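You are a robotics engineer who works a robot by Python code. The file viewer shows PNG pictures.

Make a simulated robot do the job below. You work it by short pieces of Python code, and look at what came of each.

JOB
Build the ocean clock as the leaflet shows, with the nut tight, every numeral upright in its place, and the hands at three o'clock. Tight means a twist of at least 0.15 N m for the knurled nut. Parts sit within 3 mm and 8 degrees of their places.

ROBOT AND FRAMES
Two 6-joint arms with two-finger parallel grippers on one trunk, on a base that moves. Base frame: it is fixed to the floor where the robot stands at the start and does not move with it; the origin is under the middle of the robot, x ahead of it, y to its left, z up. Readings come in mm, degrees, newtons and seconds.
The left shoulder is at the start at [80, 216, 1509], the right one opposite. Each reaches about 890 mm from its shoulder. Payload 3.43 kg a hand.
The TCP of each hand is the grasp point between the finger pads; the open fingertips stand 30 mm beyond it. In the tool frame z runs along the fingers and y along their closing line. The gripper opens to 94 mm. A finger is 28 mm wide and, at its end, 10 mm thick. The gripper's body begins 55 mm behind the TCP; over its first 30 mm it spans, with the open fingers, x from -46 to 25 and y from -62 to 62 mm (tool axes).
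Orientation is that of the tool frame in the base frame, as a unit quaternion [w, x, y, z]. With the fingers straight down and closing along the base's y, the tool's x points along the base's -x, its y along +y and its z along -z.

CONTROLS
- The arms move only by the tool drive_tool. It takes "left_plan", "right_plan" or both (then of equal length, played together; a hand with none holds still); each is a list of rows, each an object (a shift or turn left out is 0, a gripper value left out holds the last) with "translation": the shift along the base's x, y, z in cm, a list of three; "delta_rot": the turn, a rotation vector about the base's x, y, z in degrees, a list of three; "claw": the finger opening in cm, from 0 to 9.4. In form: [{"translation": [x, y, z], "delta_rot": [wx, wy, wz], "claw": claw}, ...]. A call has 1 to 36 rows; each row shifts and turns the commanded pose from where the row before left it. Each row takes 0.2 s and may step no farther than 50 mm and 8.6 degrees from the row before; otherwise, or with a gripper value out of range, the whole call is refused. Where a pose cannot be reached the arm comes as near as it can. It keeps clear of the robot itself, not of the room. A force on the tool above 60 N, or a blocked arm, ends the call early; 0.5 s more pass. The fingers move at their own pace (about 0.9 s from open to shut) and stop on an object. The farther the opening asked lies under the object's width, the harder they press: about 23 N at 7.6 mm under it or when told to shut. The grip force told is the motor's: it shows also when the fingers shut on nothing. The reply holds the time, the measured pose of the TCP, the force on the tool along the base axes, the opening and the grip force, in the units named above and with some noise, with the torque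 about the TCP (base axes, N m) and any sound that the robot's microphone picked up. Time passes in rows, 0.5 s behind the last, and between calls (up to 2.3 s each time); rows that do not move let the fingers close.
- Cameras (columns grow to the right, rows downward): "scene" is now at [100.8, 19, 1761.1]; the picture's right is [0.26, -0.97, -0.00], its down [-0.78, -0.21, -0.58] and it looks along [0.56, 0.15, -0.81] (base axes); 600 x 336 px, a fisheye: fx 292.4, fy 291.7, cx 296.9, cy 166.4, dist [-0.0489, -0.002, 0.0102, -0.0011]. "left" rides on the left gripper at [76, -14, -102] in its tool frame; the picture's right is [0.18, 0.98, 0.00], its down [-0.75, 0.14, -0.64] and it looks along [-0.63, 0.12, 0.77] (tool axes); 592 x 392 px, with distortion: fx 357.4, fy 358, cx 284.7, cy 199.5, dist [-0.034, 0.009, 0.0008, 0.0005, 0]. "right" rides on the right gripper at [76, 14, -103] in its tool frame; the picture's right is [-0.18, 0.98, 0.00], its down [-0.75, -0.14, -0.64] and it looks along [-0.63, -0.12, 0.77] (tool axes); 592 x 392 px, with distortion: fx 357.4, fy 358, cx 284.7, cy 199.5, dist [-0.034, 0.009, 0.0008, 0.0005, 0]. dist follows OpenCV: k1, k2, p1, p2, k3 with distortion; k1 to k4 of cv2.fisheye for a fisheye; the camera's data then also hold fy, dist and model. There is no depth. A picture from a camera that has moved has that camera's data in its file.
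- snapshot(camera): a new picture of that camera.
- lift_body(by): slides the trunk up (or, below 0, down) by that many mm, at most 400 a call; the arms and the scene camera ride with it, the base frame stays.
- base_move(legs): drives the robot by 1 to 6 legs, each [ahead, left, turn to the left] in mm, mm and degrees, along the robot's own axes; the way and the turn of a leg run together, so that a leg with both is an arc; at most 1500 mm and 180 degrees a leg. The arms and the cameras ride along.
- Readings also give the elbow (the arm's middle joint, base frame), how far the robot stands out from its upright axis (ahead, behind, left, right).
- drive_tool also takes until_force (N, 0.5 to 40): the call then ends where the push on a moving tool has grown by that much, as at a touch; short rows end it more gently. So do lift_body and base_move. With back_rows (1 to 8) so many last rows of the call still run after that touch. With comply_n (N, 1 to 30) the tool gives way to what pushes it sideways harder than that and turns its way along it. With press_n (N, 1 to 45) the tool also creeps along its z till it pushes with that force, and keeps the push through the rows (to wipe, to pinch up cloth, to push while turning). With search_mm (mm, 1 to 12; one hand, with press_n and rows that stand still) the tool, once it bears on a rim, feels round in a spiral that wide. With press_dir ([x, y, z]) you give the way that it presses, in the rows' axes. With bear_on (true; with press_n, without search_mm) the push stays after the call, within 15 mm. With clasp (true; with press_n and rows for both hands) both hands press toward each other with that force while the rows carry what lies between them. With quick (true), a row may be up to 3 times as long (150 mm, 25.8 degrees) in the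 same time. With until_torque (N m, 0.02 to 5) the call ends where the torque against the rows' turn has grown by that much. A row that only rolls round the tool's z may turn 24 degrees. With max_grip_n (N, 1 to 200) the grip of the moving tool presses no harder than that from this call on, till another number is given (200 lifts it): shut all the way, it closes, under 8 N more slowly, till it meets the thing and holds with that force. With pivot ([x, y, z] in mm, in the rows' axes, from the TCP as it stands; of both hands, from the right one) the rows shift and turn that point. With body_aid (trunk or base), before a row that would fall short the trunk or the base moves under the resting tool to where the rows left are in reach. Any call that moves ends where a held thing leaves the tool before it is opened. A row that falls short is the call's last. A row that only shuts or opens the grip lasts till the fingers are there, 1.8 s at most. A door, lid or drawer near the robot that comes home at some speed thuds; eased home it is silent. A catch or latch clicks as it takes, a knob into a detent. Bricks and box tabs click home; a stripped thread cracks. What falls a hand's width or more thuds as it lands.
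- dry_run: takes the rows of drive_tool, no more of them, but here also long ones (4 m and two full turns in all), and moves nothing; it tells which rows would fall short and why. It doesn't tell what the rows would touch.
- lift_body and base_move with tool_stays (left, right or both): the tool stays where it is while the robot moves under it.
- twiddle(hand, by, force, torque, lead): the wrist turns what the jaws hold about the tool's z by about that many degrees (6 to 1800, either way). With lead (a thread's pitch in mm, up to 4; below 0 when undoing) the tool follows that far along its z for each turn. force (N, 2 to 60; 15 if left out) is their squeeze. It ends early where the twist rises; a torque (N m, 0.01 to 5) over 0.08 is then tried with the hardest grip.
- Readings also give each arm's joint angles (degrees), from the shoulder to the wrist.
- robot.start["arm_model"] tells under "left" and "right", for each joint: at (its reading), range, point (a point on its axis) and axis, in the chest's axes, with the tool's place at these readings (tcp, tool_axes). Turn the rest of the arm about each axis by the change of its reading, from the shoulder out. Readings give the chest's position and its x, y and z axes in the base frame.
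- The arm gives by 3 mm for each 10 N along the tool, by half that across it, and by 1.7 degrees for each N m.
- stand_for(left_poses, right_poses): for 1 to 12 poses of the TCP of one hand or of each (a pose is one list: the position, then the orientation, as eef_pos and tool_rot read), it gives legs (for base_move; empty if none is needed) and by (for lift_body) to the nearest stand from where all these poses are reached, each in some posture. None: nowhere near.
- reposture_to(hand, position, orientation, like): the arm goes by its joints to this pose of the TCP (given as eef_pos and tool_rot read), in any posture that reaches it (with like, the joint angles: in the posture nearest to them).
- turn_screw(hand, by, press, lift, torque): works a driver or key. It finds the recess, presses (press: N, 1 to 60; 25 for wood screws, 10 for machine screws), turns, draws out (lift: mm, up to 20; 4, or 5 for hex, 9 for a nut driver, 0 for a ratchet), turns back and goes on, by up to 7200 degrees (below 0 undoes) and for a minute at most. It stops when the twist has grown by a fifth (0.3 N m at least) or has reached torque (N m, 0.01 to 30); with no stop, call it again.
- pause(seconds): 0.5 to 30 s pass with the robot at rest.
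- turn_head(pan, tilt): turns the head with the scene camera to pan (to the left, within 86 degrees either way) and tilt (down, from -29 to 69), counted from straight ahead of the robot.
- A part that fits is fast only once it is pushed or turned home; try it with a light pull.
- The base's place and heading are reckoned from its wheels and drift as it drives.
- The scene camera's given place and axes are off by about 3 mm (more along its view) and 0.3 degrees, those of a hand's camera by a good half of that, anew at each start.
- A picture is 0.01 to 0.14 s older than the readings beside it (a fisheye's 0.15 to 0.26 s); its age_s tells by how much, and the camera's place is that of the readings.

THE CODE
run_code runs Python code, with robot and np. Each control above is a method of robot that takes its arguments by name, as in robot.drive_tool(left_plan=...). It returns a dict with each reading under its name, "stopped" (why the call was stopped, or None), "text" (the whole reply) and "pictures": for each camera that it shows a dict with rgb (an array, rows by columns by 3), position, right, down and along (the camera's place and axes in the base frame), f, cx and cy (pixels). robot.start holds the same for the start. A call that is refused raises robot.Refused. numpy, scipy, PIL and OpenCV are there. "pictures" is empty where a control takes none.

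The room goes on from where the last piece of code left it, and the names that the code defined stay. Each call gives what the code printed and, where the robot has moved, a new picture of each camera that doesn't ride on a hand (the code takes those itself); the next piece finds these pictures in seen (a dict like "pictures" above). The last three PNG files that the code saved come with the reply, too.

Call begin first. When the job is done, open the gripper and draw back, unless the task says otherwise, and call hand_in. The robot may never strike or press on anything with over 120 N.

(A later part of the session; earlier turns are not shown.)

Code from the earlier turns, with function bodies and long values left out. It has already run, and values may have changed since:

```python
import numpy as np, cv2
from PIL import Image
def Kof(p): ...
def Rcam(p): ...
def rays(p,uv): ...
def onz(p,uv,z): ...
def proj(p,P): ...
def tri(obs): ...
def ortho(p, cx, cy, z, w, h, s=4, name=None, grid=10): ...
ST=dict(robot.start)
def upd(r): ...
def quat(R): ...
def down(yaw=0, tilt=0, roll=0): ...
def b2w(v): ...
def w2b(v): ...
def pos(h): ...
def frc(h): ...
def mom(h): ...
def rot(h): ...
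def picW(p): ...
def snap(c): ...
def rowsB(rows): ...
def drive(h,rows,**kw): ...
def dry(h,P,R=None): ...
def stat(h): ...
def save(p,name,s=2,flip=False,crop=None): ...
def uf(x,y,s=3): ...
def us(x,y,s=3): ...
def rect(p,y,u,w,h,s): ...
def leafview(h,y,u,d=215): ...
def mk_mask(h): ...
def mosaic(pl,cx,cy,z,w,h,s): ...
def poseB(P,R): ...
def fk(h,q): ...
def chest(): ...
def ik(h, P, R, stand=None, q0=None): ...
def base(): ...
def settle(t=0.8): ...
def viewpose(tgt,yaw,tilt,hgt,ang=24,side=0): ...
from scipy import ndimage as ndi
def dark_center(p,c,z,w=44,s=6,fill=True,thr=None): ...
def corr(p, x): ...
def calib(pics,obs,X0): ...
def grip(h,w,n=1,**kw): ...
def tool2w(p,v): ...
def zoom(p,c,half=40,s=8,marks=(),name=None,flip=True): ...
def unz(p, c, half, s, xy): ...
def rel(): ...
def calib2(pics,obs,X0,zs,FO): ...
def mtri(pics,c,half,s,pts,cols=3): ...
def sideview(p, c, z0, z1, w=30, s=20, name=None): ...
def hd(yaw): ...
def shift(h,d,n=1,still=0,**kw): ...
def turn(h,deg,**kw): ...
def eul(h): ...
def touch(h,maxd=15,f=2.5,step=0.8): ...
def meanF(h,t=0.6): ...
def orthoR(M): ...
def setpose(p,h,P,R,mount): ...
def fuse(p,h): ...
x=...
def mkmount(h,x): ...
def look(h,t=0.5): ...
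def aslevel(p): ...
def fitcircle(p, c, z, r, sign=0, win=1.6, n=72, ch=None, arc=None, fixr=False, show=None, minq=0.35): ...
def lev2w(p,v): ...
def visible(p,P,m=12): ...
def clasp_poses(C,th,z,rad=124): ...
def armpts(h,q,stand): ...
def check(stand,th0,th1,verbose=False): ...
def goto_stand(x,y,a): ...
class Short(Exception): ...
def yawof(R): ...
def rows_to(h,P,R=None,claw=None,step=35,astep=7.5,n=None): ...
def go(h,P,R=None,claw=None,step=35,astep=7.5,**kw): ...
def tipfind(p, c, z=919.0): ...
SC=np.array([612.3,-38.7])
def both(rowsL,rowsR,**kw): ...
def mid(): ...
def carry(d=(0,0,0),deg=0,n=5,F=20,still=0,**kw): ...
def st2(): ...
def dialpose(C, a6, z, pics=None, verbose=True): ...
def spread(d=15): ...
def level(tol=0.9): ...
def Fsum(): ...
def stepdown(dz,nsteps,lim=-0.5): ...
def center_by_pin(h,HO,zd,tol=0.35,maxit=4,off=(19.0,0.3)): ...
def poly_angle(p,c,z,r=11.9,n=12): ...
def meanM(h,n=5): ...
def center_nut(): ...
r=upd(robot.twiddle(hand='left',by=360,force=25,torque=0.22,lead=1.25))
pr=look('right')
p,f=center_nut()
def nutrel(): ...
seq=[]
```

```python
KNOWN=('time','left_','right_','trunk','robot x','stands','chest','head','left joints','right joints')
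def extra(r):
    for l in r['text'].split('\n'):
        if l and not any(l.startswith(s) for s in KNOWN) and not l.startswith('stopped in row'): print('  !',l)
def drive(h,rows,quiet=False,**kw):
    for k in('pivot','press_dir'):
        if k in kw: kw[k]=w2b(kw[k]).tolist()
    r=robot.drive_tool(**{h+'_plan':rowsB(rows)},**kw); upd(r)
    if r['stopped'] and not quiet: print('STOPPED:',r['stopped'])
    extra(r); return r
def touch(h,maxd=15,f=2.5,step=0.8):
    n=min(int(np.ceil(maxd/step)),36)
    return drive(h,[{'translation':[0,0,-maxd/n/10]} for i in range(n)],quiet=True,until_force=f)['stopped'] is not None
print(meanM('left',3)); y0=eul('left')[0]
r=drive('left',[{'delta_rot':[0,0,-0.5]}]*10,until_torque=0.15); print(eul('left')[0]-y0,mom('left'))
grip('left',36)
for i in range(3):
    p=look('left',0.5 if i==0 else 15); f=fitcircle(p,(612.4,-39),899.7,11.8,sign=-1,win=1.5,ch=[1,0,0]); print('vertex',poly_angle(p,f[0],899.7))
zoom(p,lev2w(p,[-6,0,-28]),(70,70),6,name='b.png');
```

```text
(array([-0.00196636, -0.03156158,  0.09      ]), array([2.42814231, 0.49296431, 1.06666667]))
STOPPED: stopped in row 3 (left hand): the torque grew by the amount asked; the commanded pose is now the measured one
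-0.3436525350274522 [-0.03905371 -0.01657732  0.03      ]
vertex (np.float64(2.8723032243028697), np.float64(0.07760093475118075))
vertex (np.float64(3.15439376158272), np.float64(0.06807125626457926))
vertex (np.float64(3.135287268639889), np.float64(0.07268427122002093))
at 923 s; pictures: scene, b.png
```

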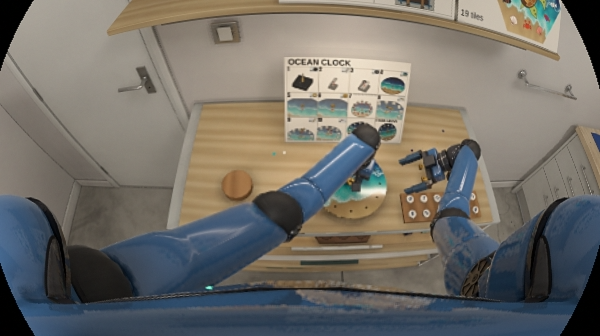

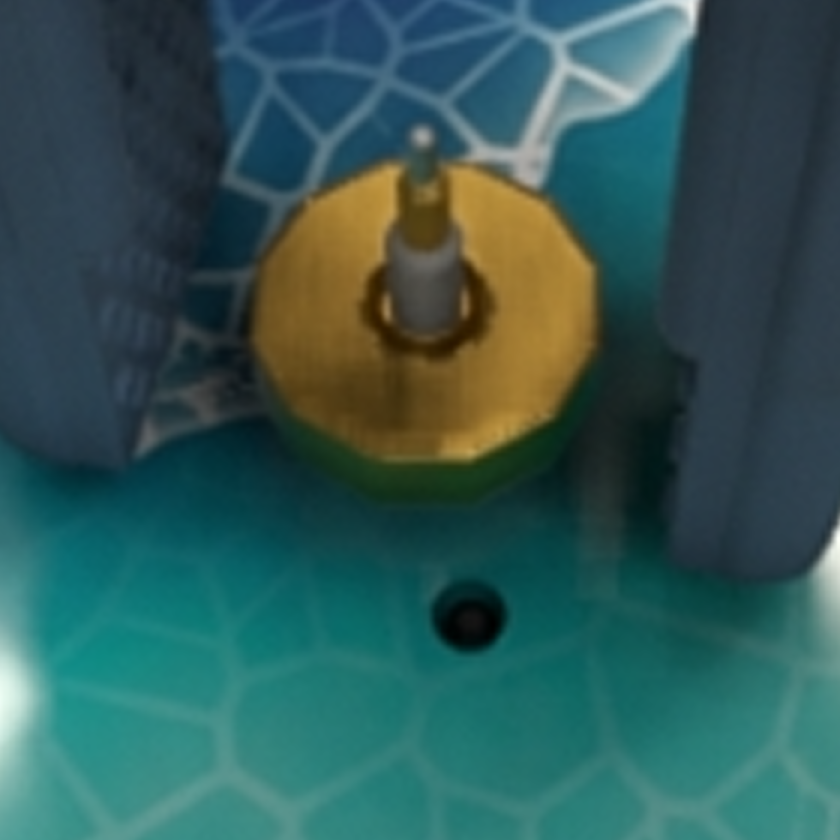

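```python
p,f=center_nut()
grip('left',0,max_grip_n=200); M0,F0=meanM('left',6); print(M0.round(3),F0.round(1),ST['left_gripper_width'])
for rate,lim,n in[(0.1,0.18,36),(0.1,0.25,36)]:
    M0,_=meanM('left',4); y0=eul('left')[0]; j0=ST['left_joint angles'][6]
    r=drive('left',[{'delta_rot':[0,0,-rate]}]*n,until_torque=lim); print(rate,lim,'base',M0[2].round(3),'turned',round(eul('left')[0]-y0,2),ST['left_joint angles'][6]-j0,mom('left')[2],ST['left_gripper_width'])
```

```text
[ 1.21  0.22 -1.52] [612.1 -39.4 925.2]
[-0.95  0.45  0.38] [613.5 -40.1 923.3]
[ 0.31 -0.66 -0.46] [613.3 -39.  924.2]
[-0.036  0.026  0.043] [-0.6 -1.7  0. ] 22.5
0.1 0.18 base 0.048 turned -3.32 -3.3999999999999986 0.16 22.5
0.1 0.25 base 0.085 turned -3.33 -3.1999999999999993 0.16 22.5
at 954 s; pictures: scene
```

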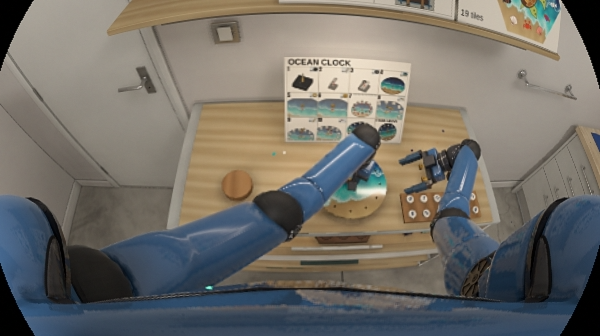

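```python
grip('left',36)
def nutangle():
    p=look('left'); f=fitcircle(p,(612.4,-39),899.7,11.8,sign=-1,win=1.5,ch=[1,0,0]); a=poly_angle(p,f[0],899.7)
    g=fitcircle(p,(593.2,-39),891.6,2.45,sign=1,win=2.5); d=f[0]-g[0]
    print('vertex',np.round(a,2),'yaw',round(yawof(p['R']),1),'dial',round(np.degrees(np.arctan2(d[1],d[0])),1)); return p,f
p,f=nutangle()
ortho(p,f[0][0],f[0][1],899.7,36,36,s=20,name='a.png');
pr=look('right'); dialpose(SC,-181,891,[pr,p]);
```

```text
vertex [-3.83  0.08] yaw -28.9 dial -3.2
dial [ 612.6   -39.35  891.57 -183.85] [('r', 2), ('r', 4), ('r', 5), ('r', 6), ('r', 10), ('l', 2), ('l', 9)] [-0.6  0.8 -0.6  0.6 -0.4  0.6 -0.6  0.4 -0.5  0.9  0.3 -1.2 -0.9 -0.8
  0. ]
at 956 s; pictures: scene, a.png
```

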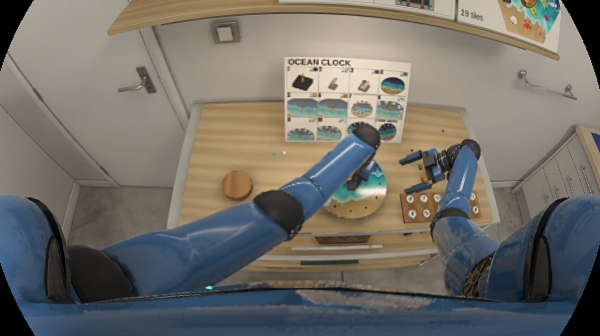

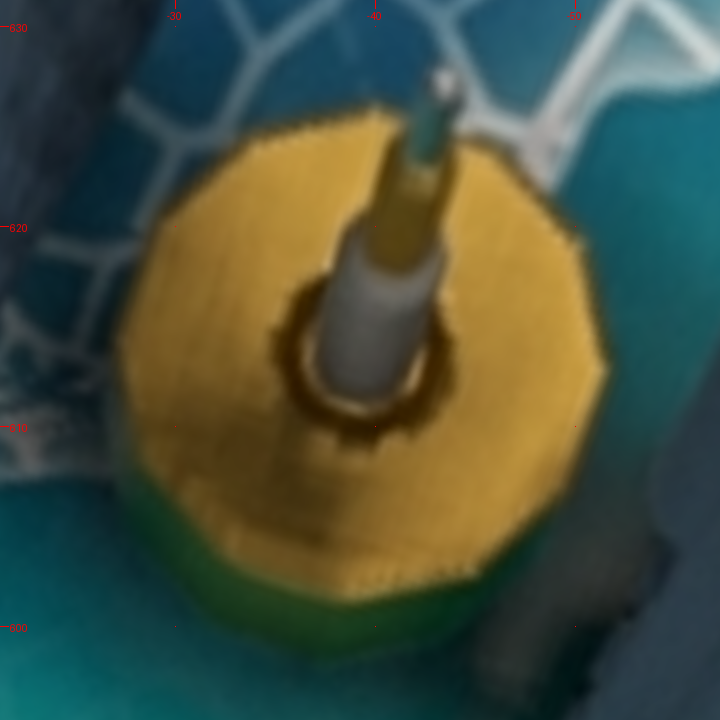

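```python
shift('left',[0,0,40],n=4)
PV=[]
for yaw in(0,-90,90,-150):
    P,R=viewpose(np.array([593.4,-38,890]),yaw,0,175,16); P[2]=max(P[2],960)
    go('left',P,R,claw=60); PV.append(look('left'))
ims=[]
for p in PV:
    g=fitcircle(p,(593.4,-38),891.6,2.45,sign=1,win=2.5); print(g)
    im=ortho(p,g[0][0],g[0][1],891.6,10,10,s=36).astype(float); ims.append(np.clip((im/255)**0.55*330,0,255).astype(np.uint8))
    a=p['position']-g[0]; print('  expected shift of a centred pin',(a[:2]/a[2]*3.3).round(2))
Image.fromarray(np.hstack(ims)).save('a.png')
dialpose(SC,-183,891.6,PV);
```

```text
(array([593.71447073, -38.22951004, 891.6       ]), np.float64(2.48480652425942), 0.04081194963042867, 72)
  expected shift of a centred pin [-0.95 -0.33]
(array([592.71149254, -39.61756866, 891.6       ]), np.float64(2.469361783464342), 0.04212403882910065, 72)
  expected shift of a centred pin [-0.3  1. ]
(array([593.68981851, -37.80079451, 891.6       ]), np.float64(2.4872096854326013), 0.04411995341804764, 72)
  expected shift of a centred pin [ 0.35 -0.95]
(array([593.28787195, -37.7713188 , 891.6       ]), np.float64(2.4733704801461958), 0.0452651365566803, 72)
  expected shift of a centred pin [0.7  0.73]
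dial [ 612.49  -39.54  892.08 -183.83] [('l', 3), ('l', 6), ('l', 7), ('l', 9), ('l', 10), ('l', 2), ('l', 3), ('l', 4), ('l', 6), ('l', 0), ('l', 7), ('l', 9), ('l', 10), ('l', 1), ('l', 2), ('l', 4)] [ 0.4  0.4  0.2  0.4 -0.1  0.6 -0.3  0.1 -0.6  0.2  2.1 -1.5  2.  -1.3
 -2.2  3.6  2.6 -2.1 -0.3 -1.   1.2 -1.   0.4 -0.5  0.3 -0.7  0.9  0.5
 -4.8  3.2  0.4  0.7  0. ]
at 976 s; pictures: scene, a.png
```

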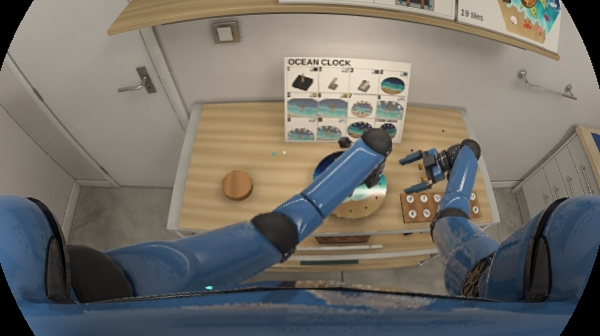

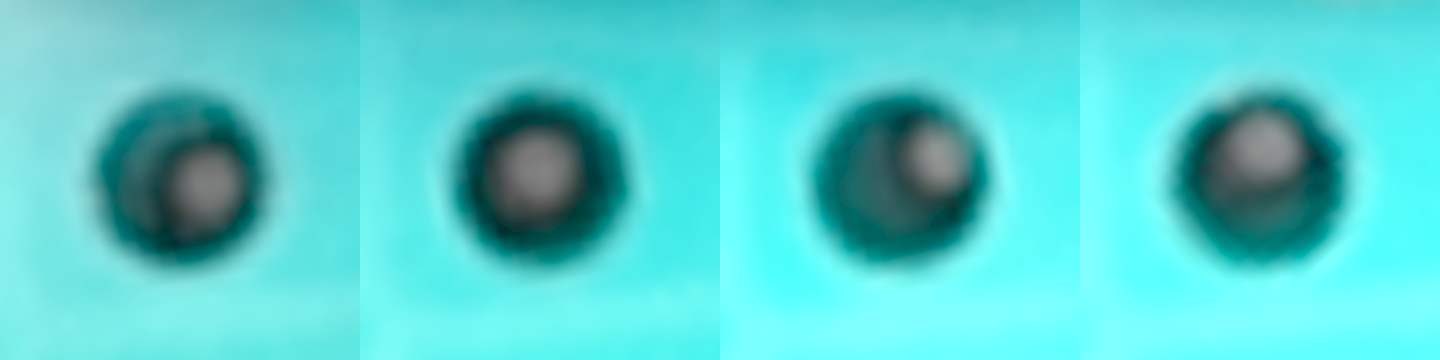

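```python
go('left',[612.5,-39.2,962],down(-60)); go('left',[612.5,-39.2,962],down(61))
go('left',[612.5,-39.2,924],down(61),step=10)
p,f=center_nut(); a0=poly_angle(p,f[0],899.7)[0]; print(a0,eul('left'))
grip('left',0,max_grip_n=200); M0,F0=meanM('left',4); print(M0.round(3),F0.round(1),ST['left_gripper_width'])
def tstep(deg=10,rate=0.5,lim=0.35):
    y0=eul('left')[0]
    r=drive('left',[{'delta_rot':[0,0,-rate]}]*int(deg/rate),until_torque=lim); m=[mom('left')[2]]
    for k in range(6): settle(0.5); m.append(mom('left')[2])
    print(round(eul('left')[0],1),np.round(m,2),'plateau',np.mean(m[3:]).round(3),frc('left').round(1),ST['left_gripper_width'])
    return np.mean(m[3:]),r['stopped']
for i in range(5):
    pl,s=tstep()
    if pl>0.17 or s: break
```

```text
[-1.35  1.9  -0.1 ] [613.9 -40.6 923.8]
[ 0.4   0.3  -1.04] [612.3 -39.3 924.7]
-3.0143864047122566 [60.86739941  0.06572634 -0.24756246]
[-0.028 -0.048  0.078] [ 2.7  0.4 -0.1] 22.5
51.2 [0.28 0.16 0.1  0.1  0.11 0.09 0.09] plateau 0.098 [ 2.5 -0.8  2.4] 22.9
41.1 [0.25 0.12 0.13 0.1  0.08 0.07 0.07] plateau 0.08 [ 3.5 -2.2  1.1] 23.3
31.1 [0.2  0.1  0.08 0.13 0.08 0.09 0.05] plateau 0.088 [ 2.4 -1.3  0.7] 23.7
21.1 [0.12 0.1  0.09 0.08 0.09 0.07 0.07] plateau 0.078 [1.8 0.5 1. ] 23.9
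11.2 [0.04 0.06 0.02 0.07 0.03 0.02 0.03] plateau 0.038 [ 0.3 -2.8  0.2] 23.6
at 1031 s; pictures: scene
```

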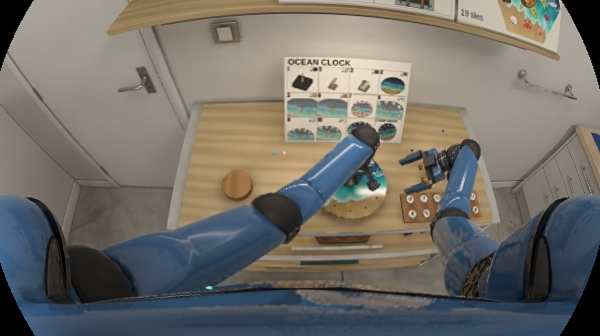

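```python
pg=look('left'); a=ortho(aslevel(pg),0,0,-24,36,36,s=18)
grip('left',36)
p,f=nutangle()
b=ortho(p,f[0][0],f[0][1],899.7,36,36,s=18)
Image.fromarray(np.hstack([a,b])).save('a.png')
pr=look('right'); dialpose(SC,-183,891.3,[pr]); dialpose(SC,-183,891.6,[p]);
```

```text
vertex [8.46 0.09] yaw 10.9 dial -3.6
dial [ 612.04  -40.19  891.36 -184.83] [('r', 2), ('r', 3), ('r', 4), ('r', 5), ('r', 6), ('r', 7), ('r', 8), ('r', 11)] [ 0.   0.2  0.   0.2  0.  -0.  -0.2 -0.1  0.  -0.1 -0.1 -0.3  0.1 -0.1
  0.1  0.2  0. ]
dial [ 611.17  -40.06  891.72 -184.68] [('l', 3), ('l', 10)] [ 0. -0. -0. -0.  0.]
at 1033 s; pictures: scene, a.png
```

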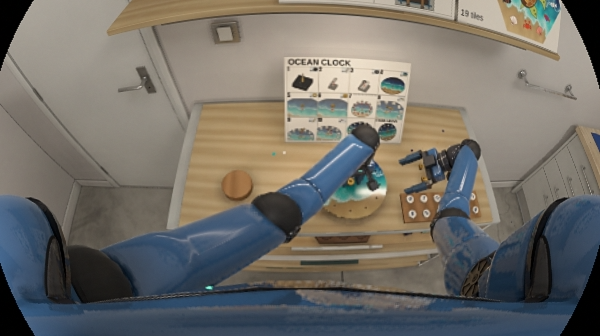

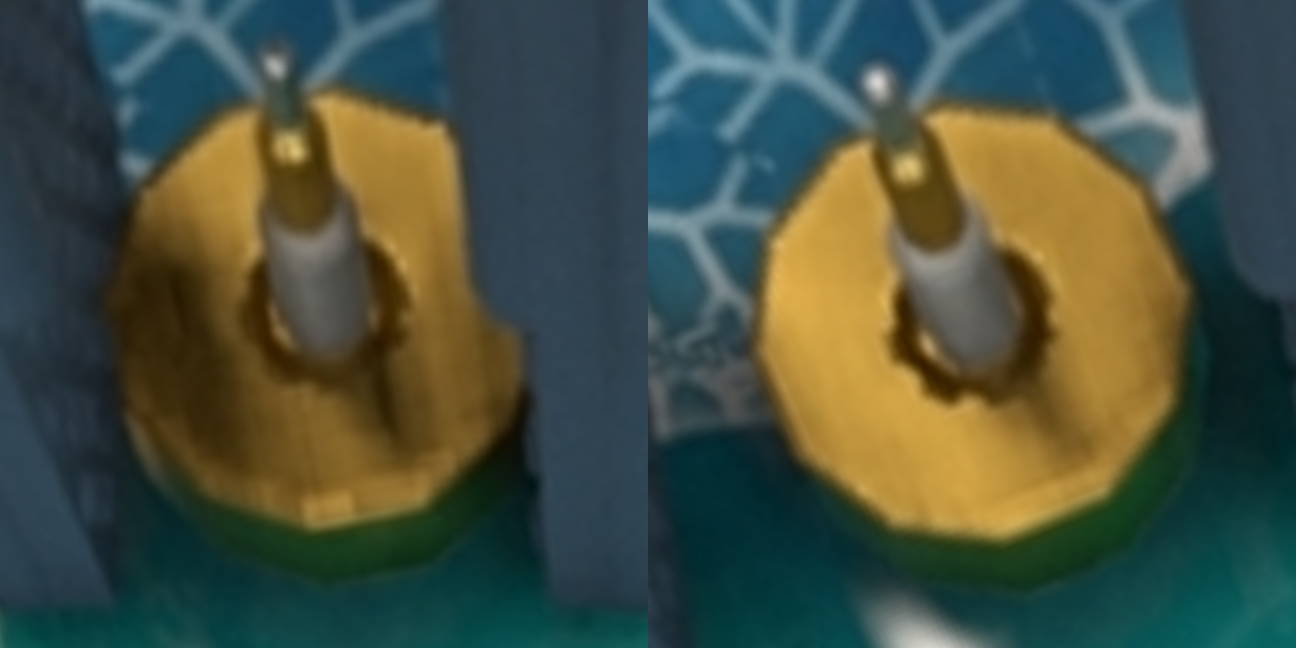

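```python
def nut_track(p):
    q=aslevel(p); z=899.7-p['P'][2]
    a=np.radians(np.r_[np.arange(-48,50,1.5)]); t=np.linspace(9.5,14.5,51)
    P=np.c_[np.cos(a),np.sin(a)][:,None,:]*t[None,:,None]
    uv=proj(q,np.c_[P.reshape(-1,2),np.full(P.shape[0]*51,-24.5)])
    g=q['rgb'][...,0].astype(float)-q['rgb'][...,2]
    v=ndi.map_coordinates(g,[uv[:,1],uv[:,0]],order=3).reshape(len(a),51)
    d=-ndi.gaussian_filter1d(v,2,axis=1,order=1); w=np.clip(d-0.5*d.max(1)[:,None],0,None); rr=(w*t).sum(1)/w.sum(1)
    ok=~((np.degrees(a)>0)&(np.degrees(a)<22))
    A=np.c_[np.ones(len(a)),np.cos(a),np.sin(a),np.cos(12*a),np.sin(12*a)][ok]
    x=np.linalg.lstsq(A,rr[ok],rcond=None)[0]
    return np.degrees(np.arctan2(x[4],x[3]))/12,np.hypot(x[3],x[4])
print(nut_track(p),8.46-10.9,nut_track(pg))
go('left',[612.3,-39.5,923.3],down(42.5))
p,f=center_nut()
grip('left',0,max_grip_n=200); M0,F0=meanM('left',3); print(M0.round(3),F0.round(1),ST['left_gripper_width'],ST['left_finger_force'])
def trackstep(deg,rate,lim=0.4):
    r=drive('left',[{'delta_rot':[0,0,-rate]}]*int(round(deg/rate)),until_torque=lim); m=[mom('left')[2]]
    for k in range(4): settle(0.5); m.append(mom('left')[2])
    p=look('left',0); n=nut_track(p); y=yawof(p['R'])
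    print('yaw',round(y,1),'nut rel',np.round(n,2),'nut abs',round((y+n[0]+15)%30-15,1),np.round(m,2),frc('left').round(1),ST['left_gripper_width'],ST['left_finger_force'])
for i in range(8): trackstep(2,0.5)
```

```text
(np.float64(-7.8672018055684285), np.float64(0.07748737568901204)) -2.4399999999999995 (np.float64(0.7832208215971758), np.float64(0.20536987003172064))
[-1.1   1.01 -0.39] [614.2 -39.1 924.1]
[-0.1   0.12  0.29] [613.5 -39.3 923.4]
[0.039 0.017 0.043] [-0.3  0.2  0.1] 22.8 23.2
yaw 40.6 nut rel [-0.43  0.17] nut abs 10.2 [0.29 0.17 0.18 0.17 0.17] [ 2.2 -0.   1. ] 22.9 22.9
yaw 39.0 nut rel [1.83 0.19] nut abs 10.8 [0.3  0.31 0.32 0.29 0.31] [ 2.3  0.7 -0.3] 22.9 22.4
yaw 36.9 nut rel [2.32 0.25] nut abs 9.3 [0.29 0.29 0.27 0.32 0.28] [ 1.4 -0.9 -0.6] 23.1 22.9
yaw 34.8 nut rel [3.11 0.23] nut abs 7.9 [0.24 0.23 0.26 0.27 0.25] [-0.6 -1.3 -0.7] 23.1 22.8
yaw 32.8 nut rel [3.04 0.22] nut abs 5.8 [0.24 0.28 0.27 0.25 0.23] [ 2.4  0.5 -0.1] 23.4 23.5
yaw 30.8 nut rel [4.02 0.19] nut abs 4.9 [0.22 0.24 0.26 0.19 0.22] [ 1.3  0.3 -0.5] 23.7 22.5
yaw 28.8 nut rel [5.14 0.18] nut abs 4.0 [0.19 0.18 0.22 0.19 0.21] [-1.8 -1.7  0.8] 23.6 23.2
yaw 26.8 nut rel [6.48 0.15] nut abs 3.3 [0.21 0.22 0.22 0.2  0.17] [-1.4  1.  -0.1] 23.7 23.0
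at 1064 s; pictures: scene
```

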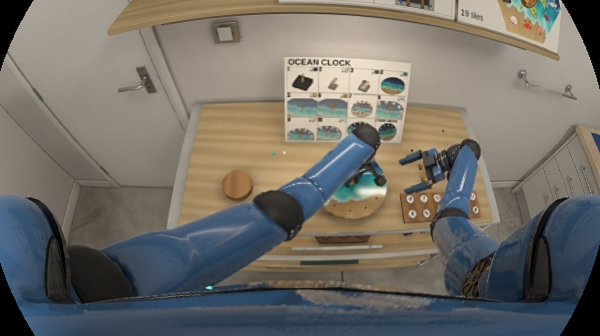

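```python
grip('left',36)
p,f=nutangle()
shift('left',[0,0,40],n=4)
pr=look('right'); dialpose(SC,-184,891.3,[pr]); a=sideview(pr,[612.3,-39.4],884,924,44,14)
PV=[]
for yaw in(0,-90,90):
    P,R=viewpose(np.array([593.4,-38,890]),yaw,0,175,16); P[2]=max(P[2],960)
    go('left',P,R,claw=60); PV.append(look('left'))
ims=[]
for p in PV:
    g=fitcircle(p,(593.4,-38),891.6,2.45,sign=1,win=2.5)
    im=ortho(p,g[0][0],g[0][1],891.6,10,10,s=36).astype(float); ims.append(np.clip((im/255)**0.55*330,0,255).astype(np.uint8))
Image.fromarray(np.hstack(ims)).save('b.png'); Image.fromarray(a).save('a.png')
xd,_=dialpose(SC,-184,891.6,PV[:1]);
```

```text
vertex [6.68 0.07] yaw 26.4 dial -4.1
dial [ 612.31  -39.94  891.32 -185.27] [('r', 2), ('r', 3), ('r', 4), ('r', 5), ('r', 7), ('r', 8), ('r', 10), ('r', 11)] [-0.   0.2  0.   0.1 -0.  -0.   0.1 -0.2 -0.2 -0.1  0.1 -0.2 -0.  -0.
  0.2  0.1  0. ]
dial [ 611.77  -39.83  892.11 -185.02] [('l', 3), ('l', 6), ('l', 7), ('l', 9), ('l', 10)] [ 0.1 -0.2 -0.2  0.2  0.2  0.2 -0.   0.  -0.2 -0.1  0. ]
at 1079 s; pictures: scene, b.png, a.png
```

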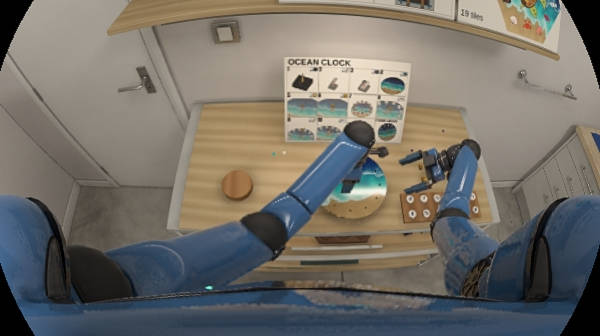

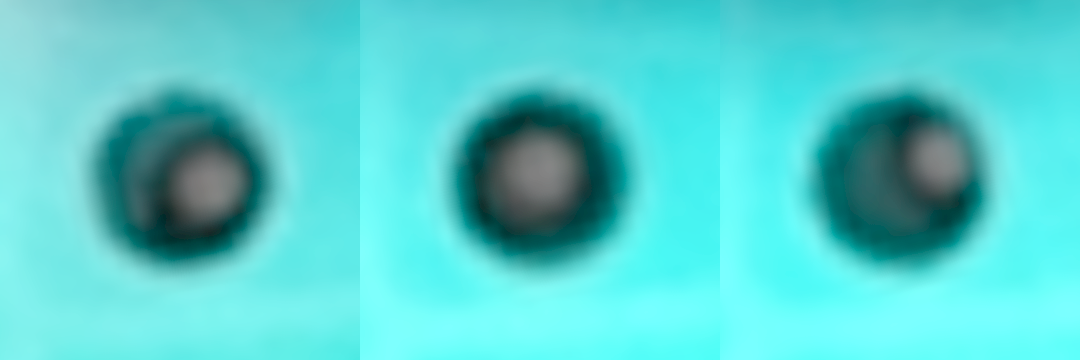

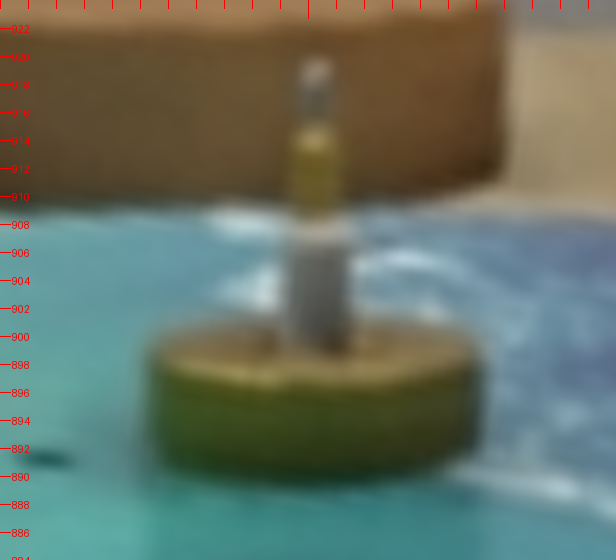

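```python
go('right',[600,-235,1000],down(80,30))
DCn=np.array([612.1,-39.8])
(Pl,Rl),(Pr,Rr)=clasp_poses(DCn,55,965,134)
go('left',[640,20,975],down(0)); go('left',Pl,Rl); go('right',Pr,Rr)
go('left',Pl-[0,0,58],Rl,step=10,until_force=4); go('right',Pr-[0,0,58],Rr,step=10,until_force=4)
(Pl,Rl),(Pr,Rr)=clasp_poses(DCn,55,907,126)
go('left',Pl,Rl,step=3,until_force=3); go('right',Pr,Rr,step=3,until_force=3)
carry(n=8,F=12); settle(); st2()
def Tdial(n=3):
    T=[]
    for i in range(n):
        settle(0.5); t=0
        for h in('left','right'):
            r=(pos(h)-np.r_[DCn,0])/1000; F=frc(h); t+=r[0]*F[1]-r[1]*F[0]+mom(h)[2]
        T.append(t)
    return round(float(np.mean(T)),2)
print('T',Tdial()); x,_=dialpose(DCn,-185,891.5)
for i in range(4):
    carry(deg=1,n=3,F=12); T=Tdial(); x,_=dialpose(DCn,x[3]+1,891.5,verbose=False); print(x.round(2),'T',T,Fsum().round(1))
    if abs(T)>0.7: break
```

```text
STOPPED: stopped in row 3 (left hand): the force on the tool changed by as much as was asked; the commanded pose now lies on the row's line, as far along as the tool got
Traceback (most recent call last):
  File "code100", line 8, in <module>
    go('left',Pl,Rl,step=3,until_force=3); go('right',Pr,Rr,step=3,until_force=3)
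    ~~^^^^^^^^^^^^^^^^^^^^^^^^^^^^^^^^^^^
  File "code63", line 31, in go
    if r['stopped']: raise Short(r['stopped'])
                     ^^^^^^^^^^^^^^^^^^^^^^^^^
Short: stopped in row 3 (left hand): the force on the tool changed by as much as was asked; the commanded pose now lies on the row's line, as far along as the tool got
at 1096 s; pictures: scene
```

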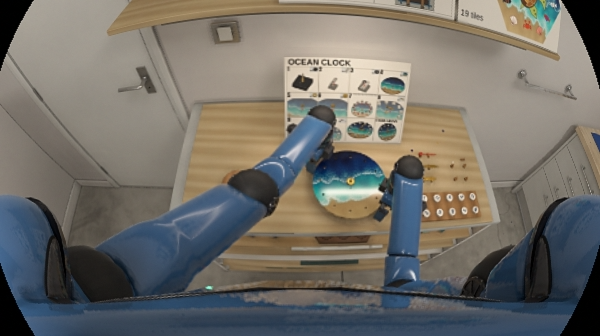

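```python
stat('left')
try: go('right',Pr,Rr,step=3,until_force=3)
except Short as e: pass
carry(n=8,F=12); settle(); st2()
def Tdial(n=3):
    T=[]
    for i in range(n):
        settle(0.5); t=0
        for h in('left','right'):
            r=(pos(h)-np.r_[DCn,0])/1000; F=frc(h); t+=r[0]*F[1]-r[1]*F[0]+mom(h)[2]
        T.append(t)
    return round(float(np.mean(T)),2)
print('T',Tdial()); x,_=dialpose(DCn,-185,891.5)
for i in range(4):
    carry(deg=1,n=3,F=12); T=Tdial(); x,_=dialpose(DCn,x[3]+1,891.5,verbose=False); print(x.round(2),'T',T,Fsum().round(1))
    if abs(T)>0.7: break
```

```text
left pos [688.   65.2 907.8] eul [-1.252e+02  1.000e-01 -1.000e-01] F [ 1.1  0.9 -0.7] M [ 0.02  0.05 -0.02] w 59.9 gf 0.4 j [-29.4, 41.7, 0.0, 36.0, -0.1, -77.8, -96.0] t 1095.6
left pos [686.8  65.7 908.7] eul [-125.2    0.8    0.2] F [ 7.  11.5  0.1] M [ 0.22 -0.08 -0.33] w 60.1 gf 0.7 j [-29.8, 41.5, 0.0, 36.5, -0.8, -77.8, -95.6] t 1099.0
right pos [ 542.2 -141.4  907.1] eul [55.2  0.3  0.1] F [-6.6 -9.3  1.5] M [-0.09  0.15  0.22] w 94.1 gf 0.1 j [8.8, 0.0, 0.0, 98.9, -0.4, -99.2, -63.8] t 1099.0
mid [614.5 -37.9 907.9] span 252.6 th 55.08
T 0.01
dial [ 611.54  -41.07  890.41 -185.34] [('l', 8), ('r', 1), ('r', 2), ('r', 3)] [-0.3 -0.2  0.2  0.7  0.  -0.1 -0.5 -0.6 -0.1]
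[ 610.65  -40.39  890.27 -184.46] T -0.16 [-1.1  1.8  1.6]
[ 610.42  -40.48  889.87 -183.01] T -0.25 [0.3 0.6 3.4]
[ 611.18  -40.51  889.59 -182.44] T -0.22 [0.4 1.3 2.2]
[ 611.6   -40.36  889.63 -181.66] T -0.68 [0.9 3.3 2.6]
at 1113 s; pictures: scene
```

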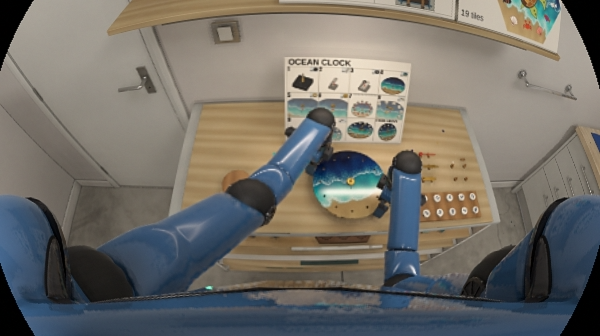

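```python
for i in range(3):
    carry(deg=0.5,n=3,F=12); T=Tdial(); x,_=dialpose(DCn,x[3]+0.5,891.5,verbose=False); d=pos('left')-pos('right'); print(x.round(2),'T',T,Fsum().round(1),'th',np.degrees(np.arctan2(d[1],d[0])).round(2),eul('left')[0].round(1))
    if abs(T)>1.1: break
```

```text
[ 611.36  -40.28  890.24 -181.37] T -0.88 [1.  2.6 1. ] th 58.88 -121.1
[ 611.34  -40.79  890.19 -180.91] T -1.12 [-0.3  2.8  0.9] th 59.73 -120.4
at 1119 s; pictures: scene
```

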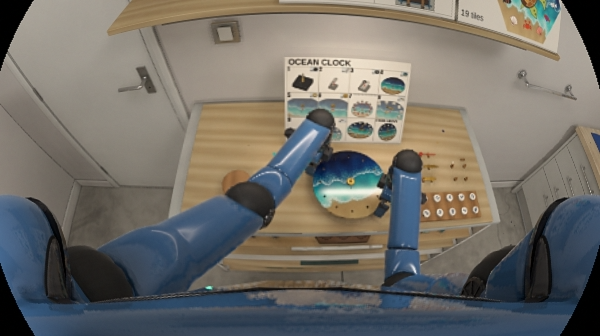

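```python
carry(deg=-1.4,n=4,F=12); print(Tdial())
spread(13); both([{'translation':[0,0,2]}]*3,[{'translation':[0,0,2]}]*3)
go('right',[600,-235,1000],down(80,30))
go('left',[612.3,-39.5,968],down(-40),claw=36); 
def pinview():
    P,R=viewpose(np.array([593.4,-39,890]),0,0,175,16); P[2]=max(P[2],960)
    go('left',P,R,claw=60); p=look('left'); x,_=dialpose(DCn,-182,891.8,[p],verbose=False)
    g=fitcircle(p,(593.4,-39),x[2],2.45,sign=1,win=2.5); f=fitcircle(p,(612.4,-39),x[2]+8,11.8,sign=-1,win=1.5,ch=[1,0,0])
    im=ortho(p,g[0][0],g[0][1],x[2],10,10,s=36).astype(float)
    w=np.clip(im[...,0]-0.5*im[110:250,110:250,0].max(),0,None); yy,xx=np.mgrid[:360,:360]; w[np.hypot(yy-180,xx-180)>70]=0
    cy,cx=ndi.center_of_mass(w); a=p['position']-g[0]
    off=np.array([(180-cy)/36,(180-cx)/36])-a[:2]/a[2]*2.05
    pin=g[0][:2]+off; d=f[0][:2]-pin; ma=np.degrees(np.arctan2(d[1],d[0]))
    print('dial',x.round(2),'pin off',off.round(2),'shaft off',(f[0][:2]-x[:2]).round(2),'movement',round(ma,2),'delta',round(x[3]+180-ma,2))
    return np.clip((im/255)**0.55*330,0,255).astype(np.uint8)
Image.fromarray(pinview()).save('a.png')
go('left',[612.3,-39.5,962],down(47),claw=36); go('left',[612.3,-39.5,923.3],down(47),step=10)
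p,f=center_nut(); print(poly_angle(p,f[0],899.7))
grip('left',0,max_grip_n=200); print(meanM('left',3),ST['left_gripper_width'])
for i in range(5):
    drive('left',[{'delta_rot':[0,0,0.5]}]*4,until_torque=0.45); m=[mom('left')[2]]
    for k in range(3): settle(0.5); m.append(mom('left')[2])
    print(round(eul('left')[0],1),np.round(m,2),ST['left_gripper_width'])
```

```text
0.09
dial [ 611.83  -40.26  892.57 -181.53] pin off [ 0.5  -0.43] shaft off [0.54 0.49] movement 1.32 delta -2.85
[ 0.53 -0.46  0.4 ] [611.6 -38.8 923.3]
[ 0.26 -0.29  0.7 ] [611.8 -38.9 923. ]
(np.float64(9.998818617304119), np.float64(0.07084073121839723))
(array([-0.00618123,  0.00249738,  0.00666667]), array([-0.11831433, -0.20385601,  0.2       ])) 22.3
48.5 [-0.16 -0.06 -0.04 -0.03] 22.3
50.6 [-0.21 -0.16 -0.04 -0.03] 22.3
52.5 [-0.24 -0.09 -0.03  0.  ] 22.3
54.6 [-0.19 -0.05 -0.03 -0.06] 22.4
56.4 [-0.21 -0.06 -0.06 -0.03] 22.4
at 1151 s; pictures: scene, a.png
```

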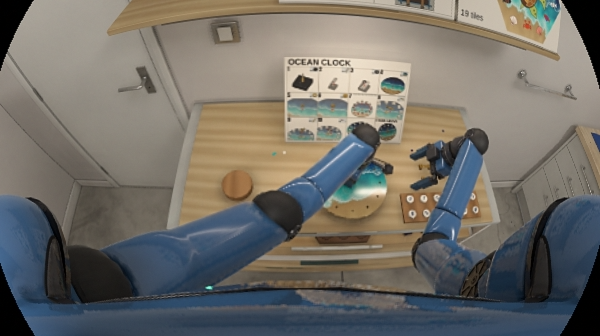

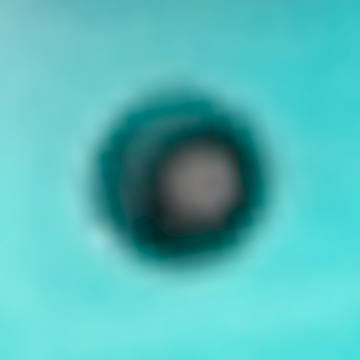

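```python
def nutturn(deg,rate=3,lim=0.5,chunks=1):
    for c in range(chunks):
        n=int(round(abs(deg)/rate/chunks)); s=np.sign(deg)
        r=drive('left',[{'delta_rot':[0,0,s*rate],'translation':[0,0,s*rate/360*0.125]}]*n,until_torque=lim); m=[mom('left')[2]]
        for k in range(3): settle(0.5); m.append(mom('left')[2])
        print(round(eul('left')[0],1),np.round(m,2),frc('left').round(1),ST['left_gripper_width'],ST['left_joint angles'][6])
        if r['stopped']: return True
nutturn(60,2,chunks=3)
y=eul('left')[0]; grip('left',36); turn('left',-135); p,f=center_nut(); grip('left',0,max_grip_n=200); print(ST['left_gripper_width'])
nutturn(132,2,chunks=6)
grip('left',36); shift('left',[0,0,40],n=4)
Image.fromarray(pinview()).save('a.png')
```

```text
76.6 [-0.23 -0.08 -0.03 -0.02] [-2.   0.1 -0.9] 22.4 118.5
96.2 [-0.23 -0.09 -0.05 -0.02] [-0.9  0.4  0.9] 22.4 138.4
116.6 [-0.2  -0.03 -0.06 -0.03] [-1.2 -3.5  1.6] 22.4 158.5
[-0.2  -0.01  0.03] [613.3 -38.7 923.7]
22.4
3.7 [-0.19 -0.04 -0.03 -0.07] [ 2.7  1.1 -0.1] 22.4 45.5
25.5 [-0.2  -0.05  0.   -0.01] [ 0.9 -0.   1.9] 22.4 67.6
47.6 [-0.11 -0.04 -0.05 -0.06] [2.1 1.3 0.2] 22.4 89.8
69.6 [-0.1  -0.05 -0.03 -0.04] [ 2.   1.1 -0.4] 22.4 111.7
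91.6 [-0.02  0.   -0.02 -0.01] [-0.  -0.1 -0.5] 22.4 133.6
113.3 [-0.06  0.02 -0.05  0.01] [-1.4 -0.2  0.8] 22.4 155.4
dial [ 612.1  -39.8  891.8 -182. ] pin off [0.28 0.62] shaft off [-0.02  0.35] movement 1.66 delta -3.66
at 1205 s; pictures: scene, a.png
```

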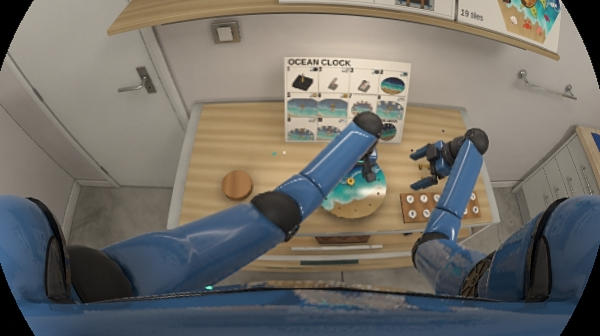

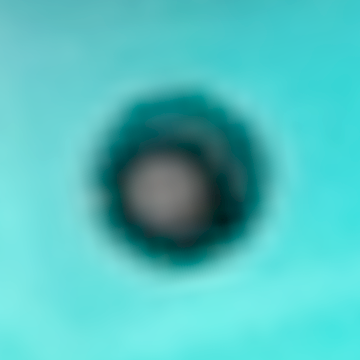

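```python
def pinview(move=True):
    if move:
        P,R=viewpose(np.array([593.4,-39,890]),0,0,175,16); P[2]=max(P[2],960)
        go('left',P,R,claw=60)
    p=look('left')
    g=fitcircle(p,(593.4,-39.5),892,2.45,sign=1,win=2.8); f=fitcircle(p,(612.4,-39),900,11.8,sign=-1,win=1.8,ch=[1,0,0])
    d=f[0]-g[0]; a0=np.degrees(np.arctan2(d[1],d[0]))-180
    best=None
    for da in(0,-1.5,1.5):
        x,_=dialpose(f[0],a0+da,892,[p],verbose=False)
        if abs(x[3]-a0-da)>1e-4: best=x; break
    x,_=dialpose(best,best[3],best[2],[p],verbose=True)
    g=fitcircle(p,g[0],x[2],2.45,sign=1,win=1.5); f=fitcircle(p,f[0],x[2]+8,11.8,sign=-1,win=1.5,ch=[1,0,0])
    im=ortho(p,g[0][0],g[0][1],x[2],10,10,s=36).astype(float)
    w=np.clip(im[...,0]-0.5*im[130:230,130:230,0].max(),0,None); yy,xx=np.mgrid[:360,:360]; w[np.hypot(yy-180,xx-180)>70]=0
    cy,cx=ndi.center_of_mass(w); a=p['position']-g[0]
    off=np.array([(180-cy)/36,(180-cx)/36])-a[:2]/a[2]*2.05
    pin=g[0][:2]+off; d=f[0][:2]-pin; ma=np.degrees(np.arctan2(d[1],d[0]))
    print('pin off',off.round(2),'shaft off',(f[0][:2]-x[:2]).round(2),'movement',round(ma,2),'delta',round(x[3]+180-ma,2))
    return np.clip((im/255)**0.55*330,0,255).astype(np.uint8),x
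im,xd=pinview(False)
```

```text
dial [ 611.44  -38.91  892.33 -174.62] [('l', 3), ('l', 6), ('l', 9)] [-0.1 -0.2  0.4  0.2 -0.2  0.  -0. ]
pin off [0.25 0.59] shaft off [ 0.45 -0.61] movement 1.65 delta 3.73
at 1205 s; pictures: scene
```

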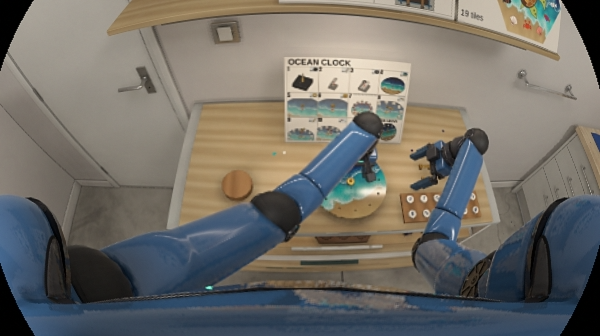

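```python
go('right',[612,-200,975],down(90,45))
go('left',[612.3,-39.5,962],down(68),claw=36); go('left',[612.3,-39.5,923.8],down(68),step=10)
p,f=center_nut(); grip('left',0,max_grip_n=200); print(ST['left_gripper_width'])
def dialR(a):
    p=look('right',0)
    for da in(0,-1.3,1.3,-2.6):
        x,_=dialpose(DCn,a+da,891.3,[p],verbose=False)
        if abs(x[3]-a-da)>1e-4: return dialpose(x,x[3],x[2],[p],verbose=False)[0]
a=dialR(-174.6)[3]; print(a)
for i in range(20):
    nutturn(-6,1); a=dialR(a)[3]; print('   dial',round(a+180,2))
    if a<-180.8 or ST['left_joint angles'][6]<-60: break
```

```text
[0.15 1.13 0.07] [612.9 -39.9 923.6]
[-0.05  0.35  0.12] [612.9 -39.3 923.6]
22.4
-174.53650205493955
62.1 [0.07 0.03 0.01 0.  ] [-0.8  0.9  0.9] 22.5 104.0
   dial 5.33
55.9 [0.08 0.04 0.03 0.  ] [-0.8  0.2 -0.8] 22.5 98.0
   dial 4.52
50.0 [0.09 0.04 0.01 0.02] [-1.   0.1  1.2] 22.5 92.1
   dial 4.27
43.8 [0.04 0.03 0.03 0.03] [-0.1  0.7  1.8] 22.5 85.7
   dial 4.06
38.0 [0.04 0.02 0.04 0.  ] [ 0.3  0.4 -1.1] 22.5 80.0
   dial 3.32
31.8 [0.06 0.03 0.04 0.02] [ 2.8 -0.5  0.7] 22.5 73.9
   dial 3.08
26.2 [0.08 0.   0.02 0.01] [-1.4  0.6  1. ] 22.5 68.1
   dial 3.07
19.7 [0.06 0.05 0.03 0.04] [-0.9  0.2  1.4] 22.5 61.8
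   dial 3.1
13.7 [ 0.09  0.03  0.06 -0.01] [-1.3  0.2 -0.1] 22.5 55.8
   dial 2.89
7.5 [0.03 0.01 0.05 0.05] [1.6 0.4 0.8] 22.5 49.7
   dial 2.64
1.8 [0.07 0.05 0.05 0.06] [ 1.8 -0.4  0.1] 22.5 43.9
   dial 2.4
-4.2 [0.08 0.02 0.05 0.04] [ 2.7 -0.1  0.1] 22.5 38.0
   dial 2.0
-9.8 [0.13 0.04 0.03 0.04] [ 2.5  0.4 -0.2] 22.5 32.2
   dial 2.03
-16.0 [0.11 0.04 0.06 0.02] [ 2.6  0.8 -0.8] 22.5 26.2
   dial 1.79
-22.0 [0.1  0.06 0.1  0.07] [ 1.4  0.3 -0.4] 22.5 20.1
   dial 1.59
-28.3 [0.14 0.06 0.05 0.02] [2.5 0.9 0.1] 22.5 13.8
   dial 1.55
-33.9 [0.1  0.07 0.03 0.02] [1.5 0.6 0.1] 22.5 8.2
   dial 1.45
-40.1 [0.14 0.07 0.07 0.04] [2.2 0.3 0.6] 22.5 2.1
   dial 1.22
-46.1 [0.13 0.06 0.05 0.06] [2.  0.3 0. ] 22.5 -4.0
   dial 0.83
-52.2 [0.18 0.05 0.06 0.04] [ 2.8  1.5 -0.7] 22.5 -10.1
   dial 0.44
at 1271 s; pictures: scene
```

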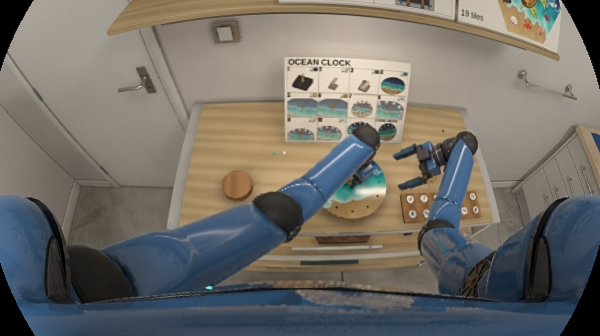

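```python
yn=eul('left')[0]; grip('left',36); shift('left',[0,0,40],n=4)
go('right',[612,-225,985],down(90,45))
im,xd=pinview(); Image.fromarray(im).save('a.png'); print(yn)
```

```text
dial [ 611.58  -38.28  891.44 -179.62] [('l', 3), ('l', 6), ('l', 7), ('l', 9), ('l', 10)] [ 0.1 -0.2  0.   0.2  0.1  0.3 -0.1 -0.1 -0.1 -0.1 -0. ]
pin off [ 0.38 -0.17] shaft off [ 0.38 -0.84] movement -1.53 delta 1.91
-52.15838322514675
at 1277 s; pictures: scene, a.png
```

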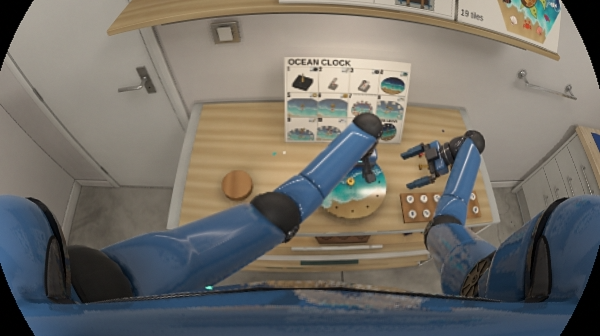

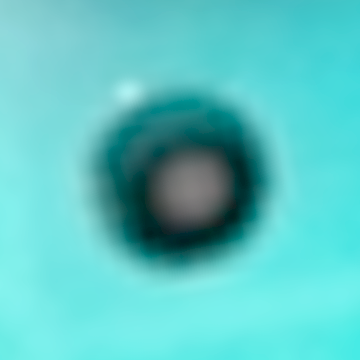

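```python
y=yn+45+22.5*0   # same pair of flats, one side on
go('left',[612.3,-39.3,962],down(y),claw=36); go('left',[612.3,-39.3,923.6],down(y),step=10)
go('right',[612,-200,975],down(90,45))
p,f=center_nut(); grip('left',0,max_grip_n=200); print(ST['left_gripper_width'])
a=dialR(-179.6)[3]; print(a+180); tot=0
for i in range(12):
    nutturn(-4,1); tot+=4; a=dialR(a)[3]; print('   dial',round(a+180,2))
    if a<-180.8: break
print(tot)
go('right',[612,-133,945],down(90,48),step=10,until_force=3)
print(touch('right',28,2.5,1.0)); stat('right')
shift('right',[0,0,-2.0],n=2); settle(); stat('right'); stat('left')
p=look('right'); save(p,'a.png',2,flip=True)
```

```text
[ 1.4   0.63 -0.28] [612. -39. 924.]
[-0.18 -0.25 -0.4 ] [612.7 -38.9 924.1]
22.5
0.3559235052704821
-10.6 [0.19 0.11 0.07 0.06] [3.3 0.6 0.1] 22.5 31.3
   dial -0.24
-14.7 [0.21 0.09 0.08 0.08] [-0.6  0.9  0. ] 22.5 27.3
   dial -1.23
8
True
right pos [ 611.  -135.2  920.8] eul [ 90.1 -48.3   0.1] F [-1.4  1.2  1.8] M [ 0.06 -0.02  0.  ] w 94.0 gf 0.1 j [25.7, 19.6, 0.0, 63.5, 43.8, -103.9, -112.8] t 1306.1
right pos [ 611.3 -135.   920.7] eul [ 90.1 -48.3   0.1] F [-1.  -1.   4.1] M [ 0.04 -0.07  0.02] w 93.9 gf 0.0 j [25.6, 19.6, 0.0, 63.4, 43.8, -103.8, -112.8] t 1307.4
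left pos [611.6 -39.6 924.4] eul [-14.5  -0.1  -0.1] F [-0.1  0.6 -0.8] M [0.   0.01 0.05] w 22.5 gf 22.8 j [-42.3, 40.4, 0.0, 41.4, 0.1, -81.7, 27.3] t 1307.4
at 1308 s; pictures: scene, a.png
```

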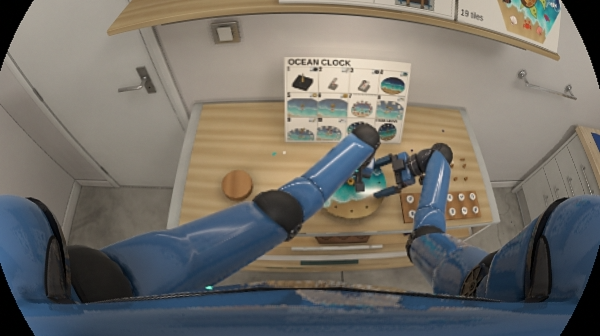

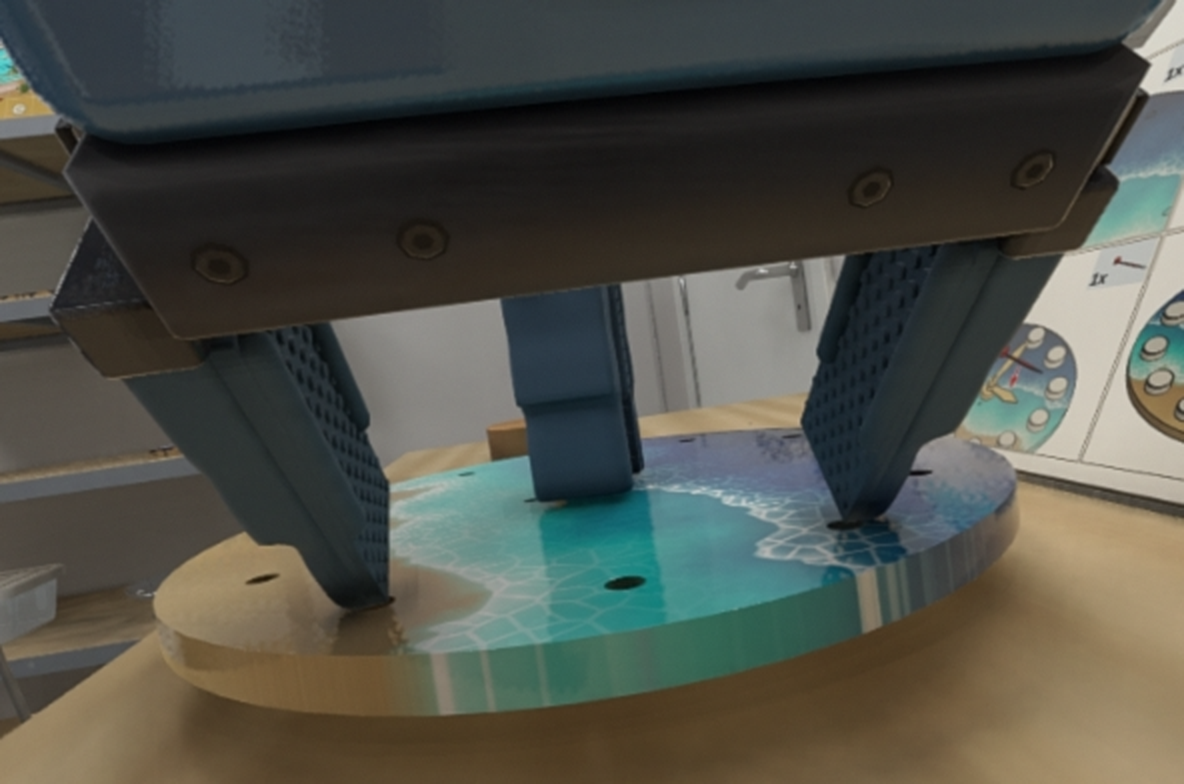

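```python
for i in range(4):
    if meanF('right')[2]>8: break
    shift('right',[0,0,-1.0])
print(frc('right').round(1))
def rimshift(p,ref):
    a=p['rgb'][60:150,200:380].astype(np.float32).mean(2); b=ref['rgb'][60:150,200:380].astype(np.float32).mean(2)
    return np.round(cv2.phaseCorrelate(b,a)[0],2)
ref=look('right'); tot=0
for i in range(16):
    r=drive('left',[{'delta_rot':[0,0,-0.75]}]*8,until_torque=0.33); m=[mom('left')[2]]; tot+=6
    for k in range(3): settle(0.5); m.append(mom('left')[2])
    print(tot,round(eul('left')[0],1),np.round(m,2),ST['left_gripper_width'],frc('right').round(1),rimshift(look('right',0),ref))
    if r['stopped'] or np.mean(m[2:])>0.2 or ST['left_gripper_width']>22.9: break
```

```text
[-3.9  0.6  9.5]
6 -20.3 [0.25 0.23 0.17 0.15] 23.0 [-1.6  0.2  7.6] [-0.12  0.04]
at 1315 s; pictures: scene
```

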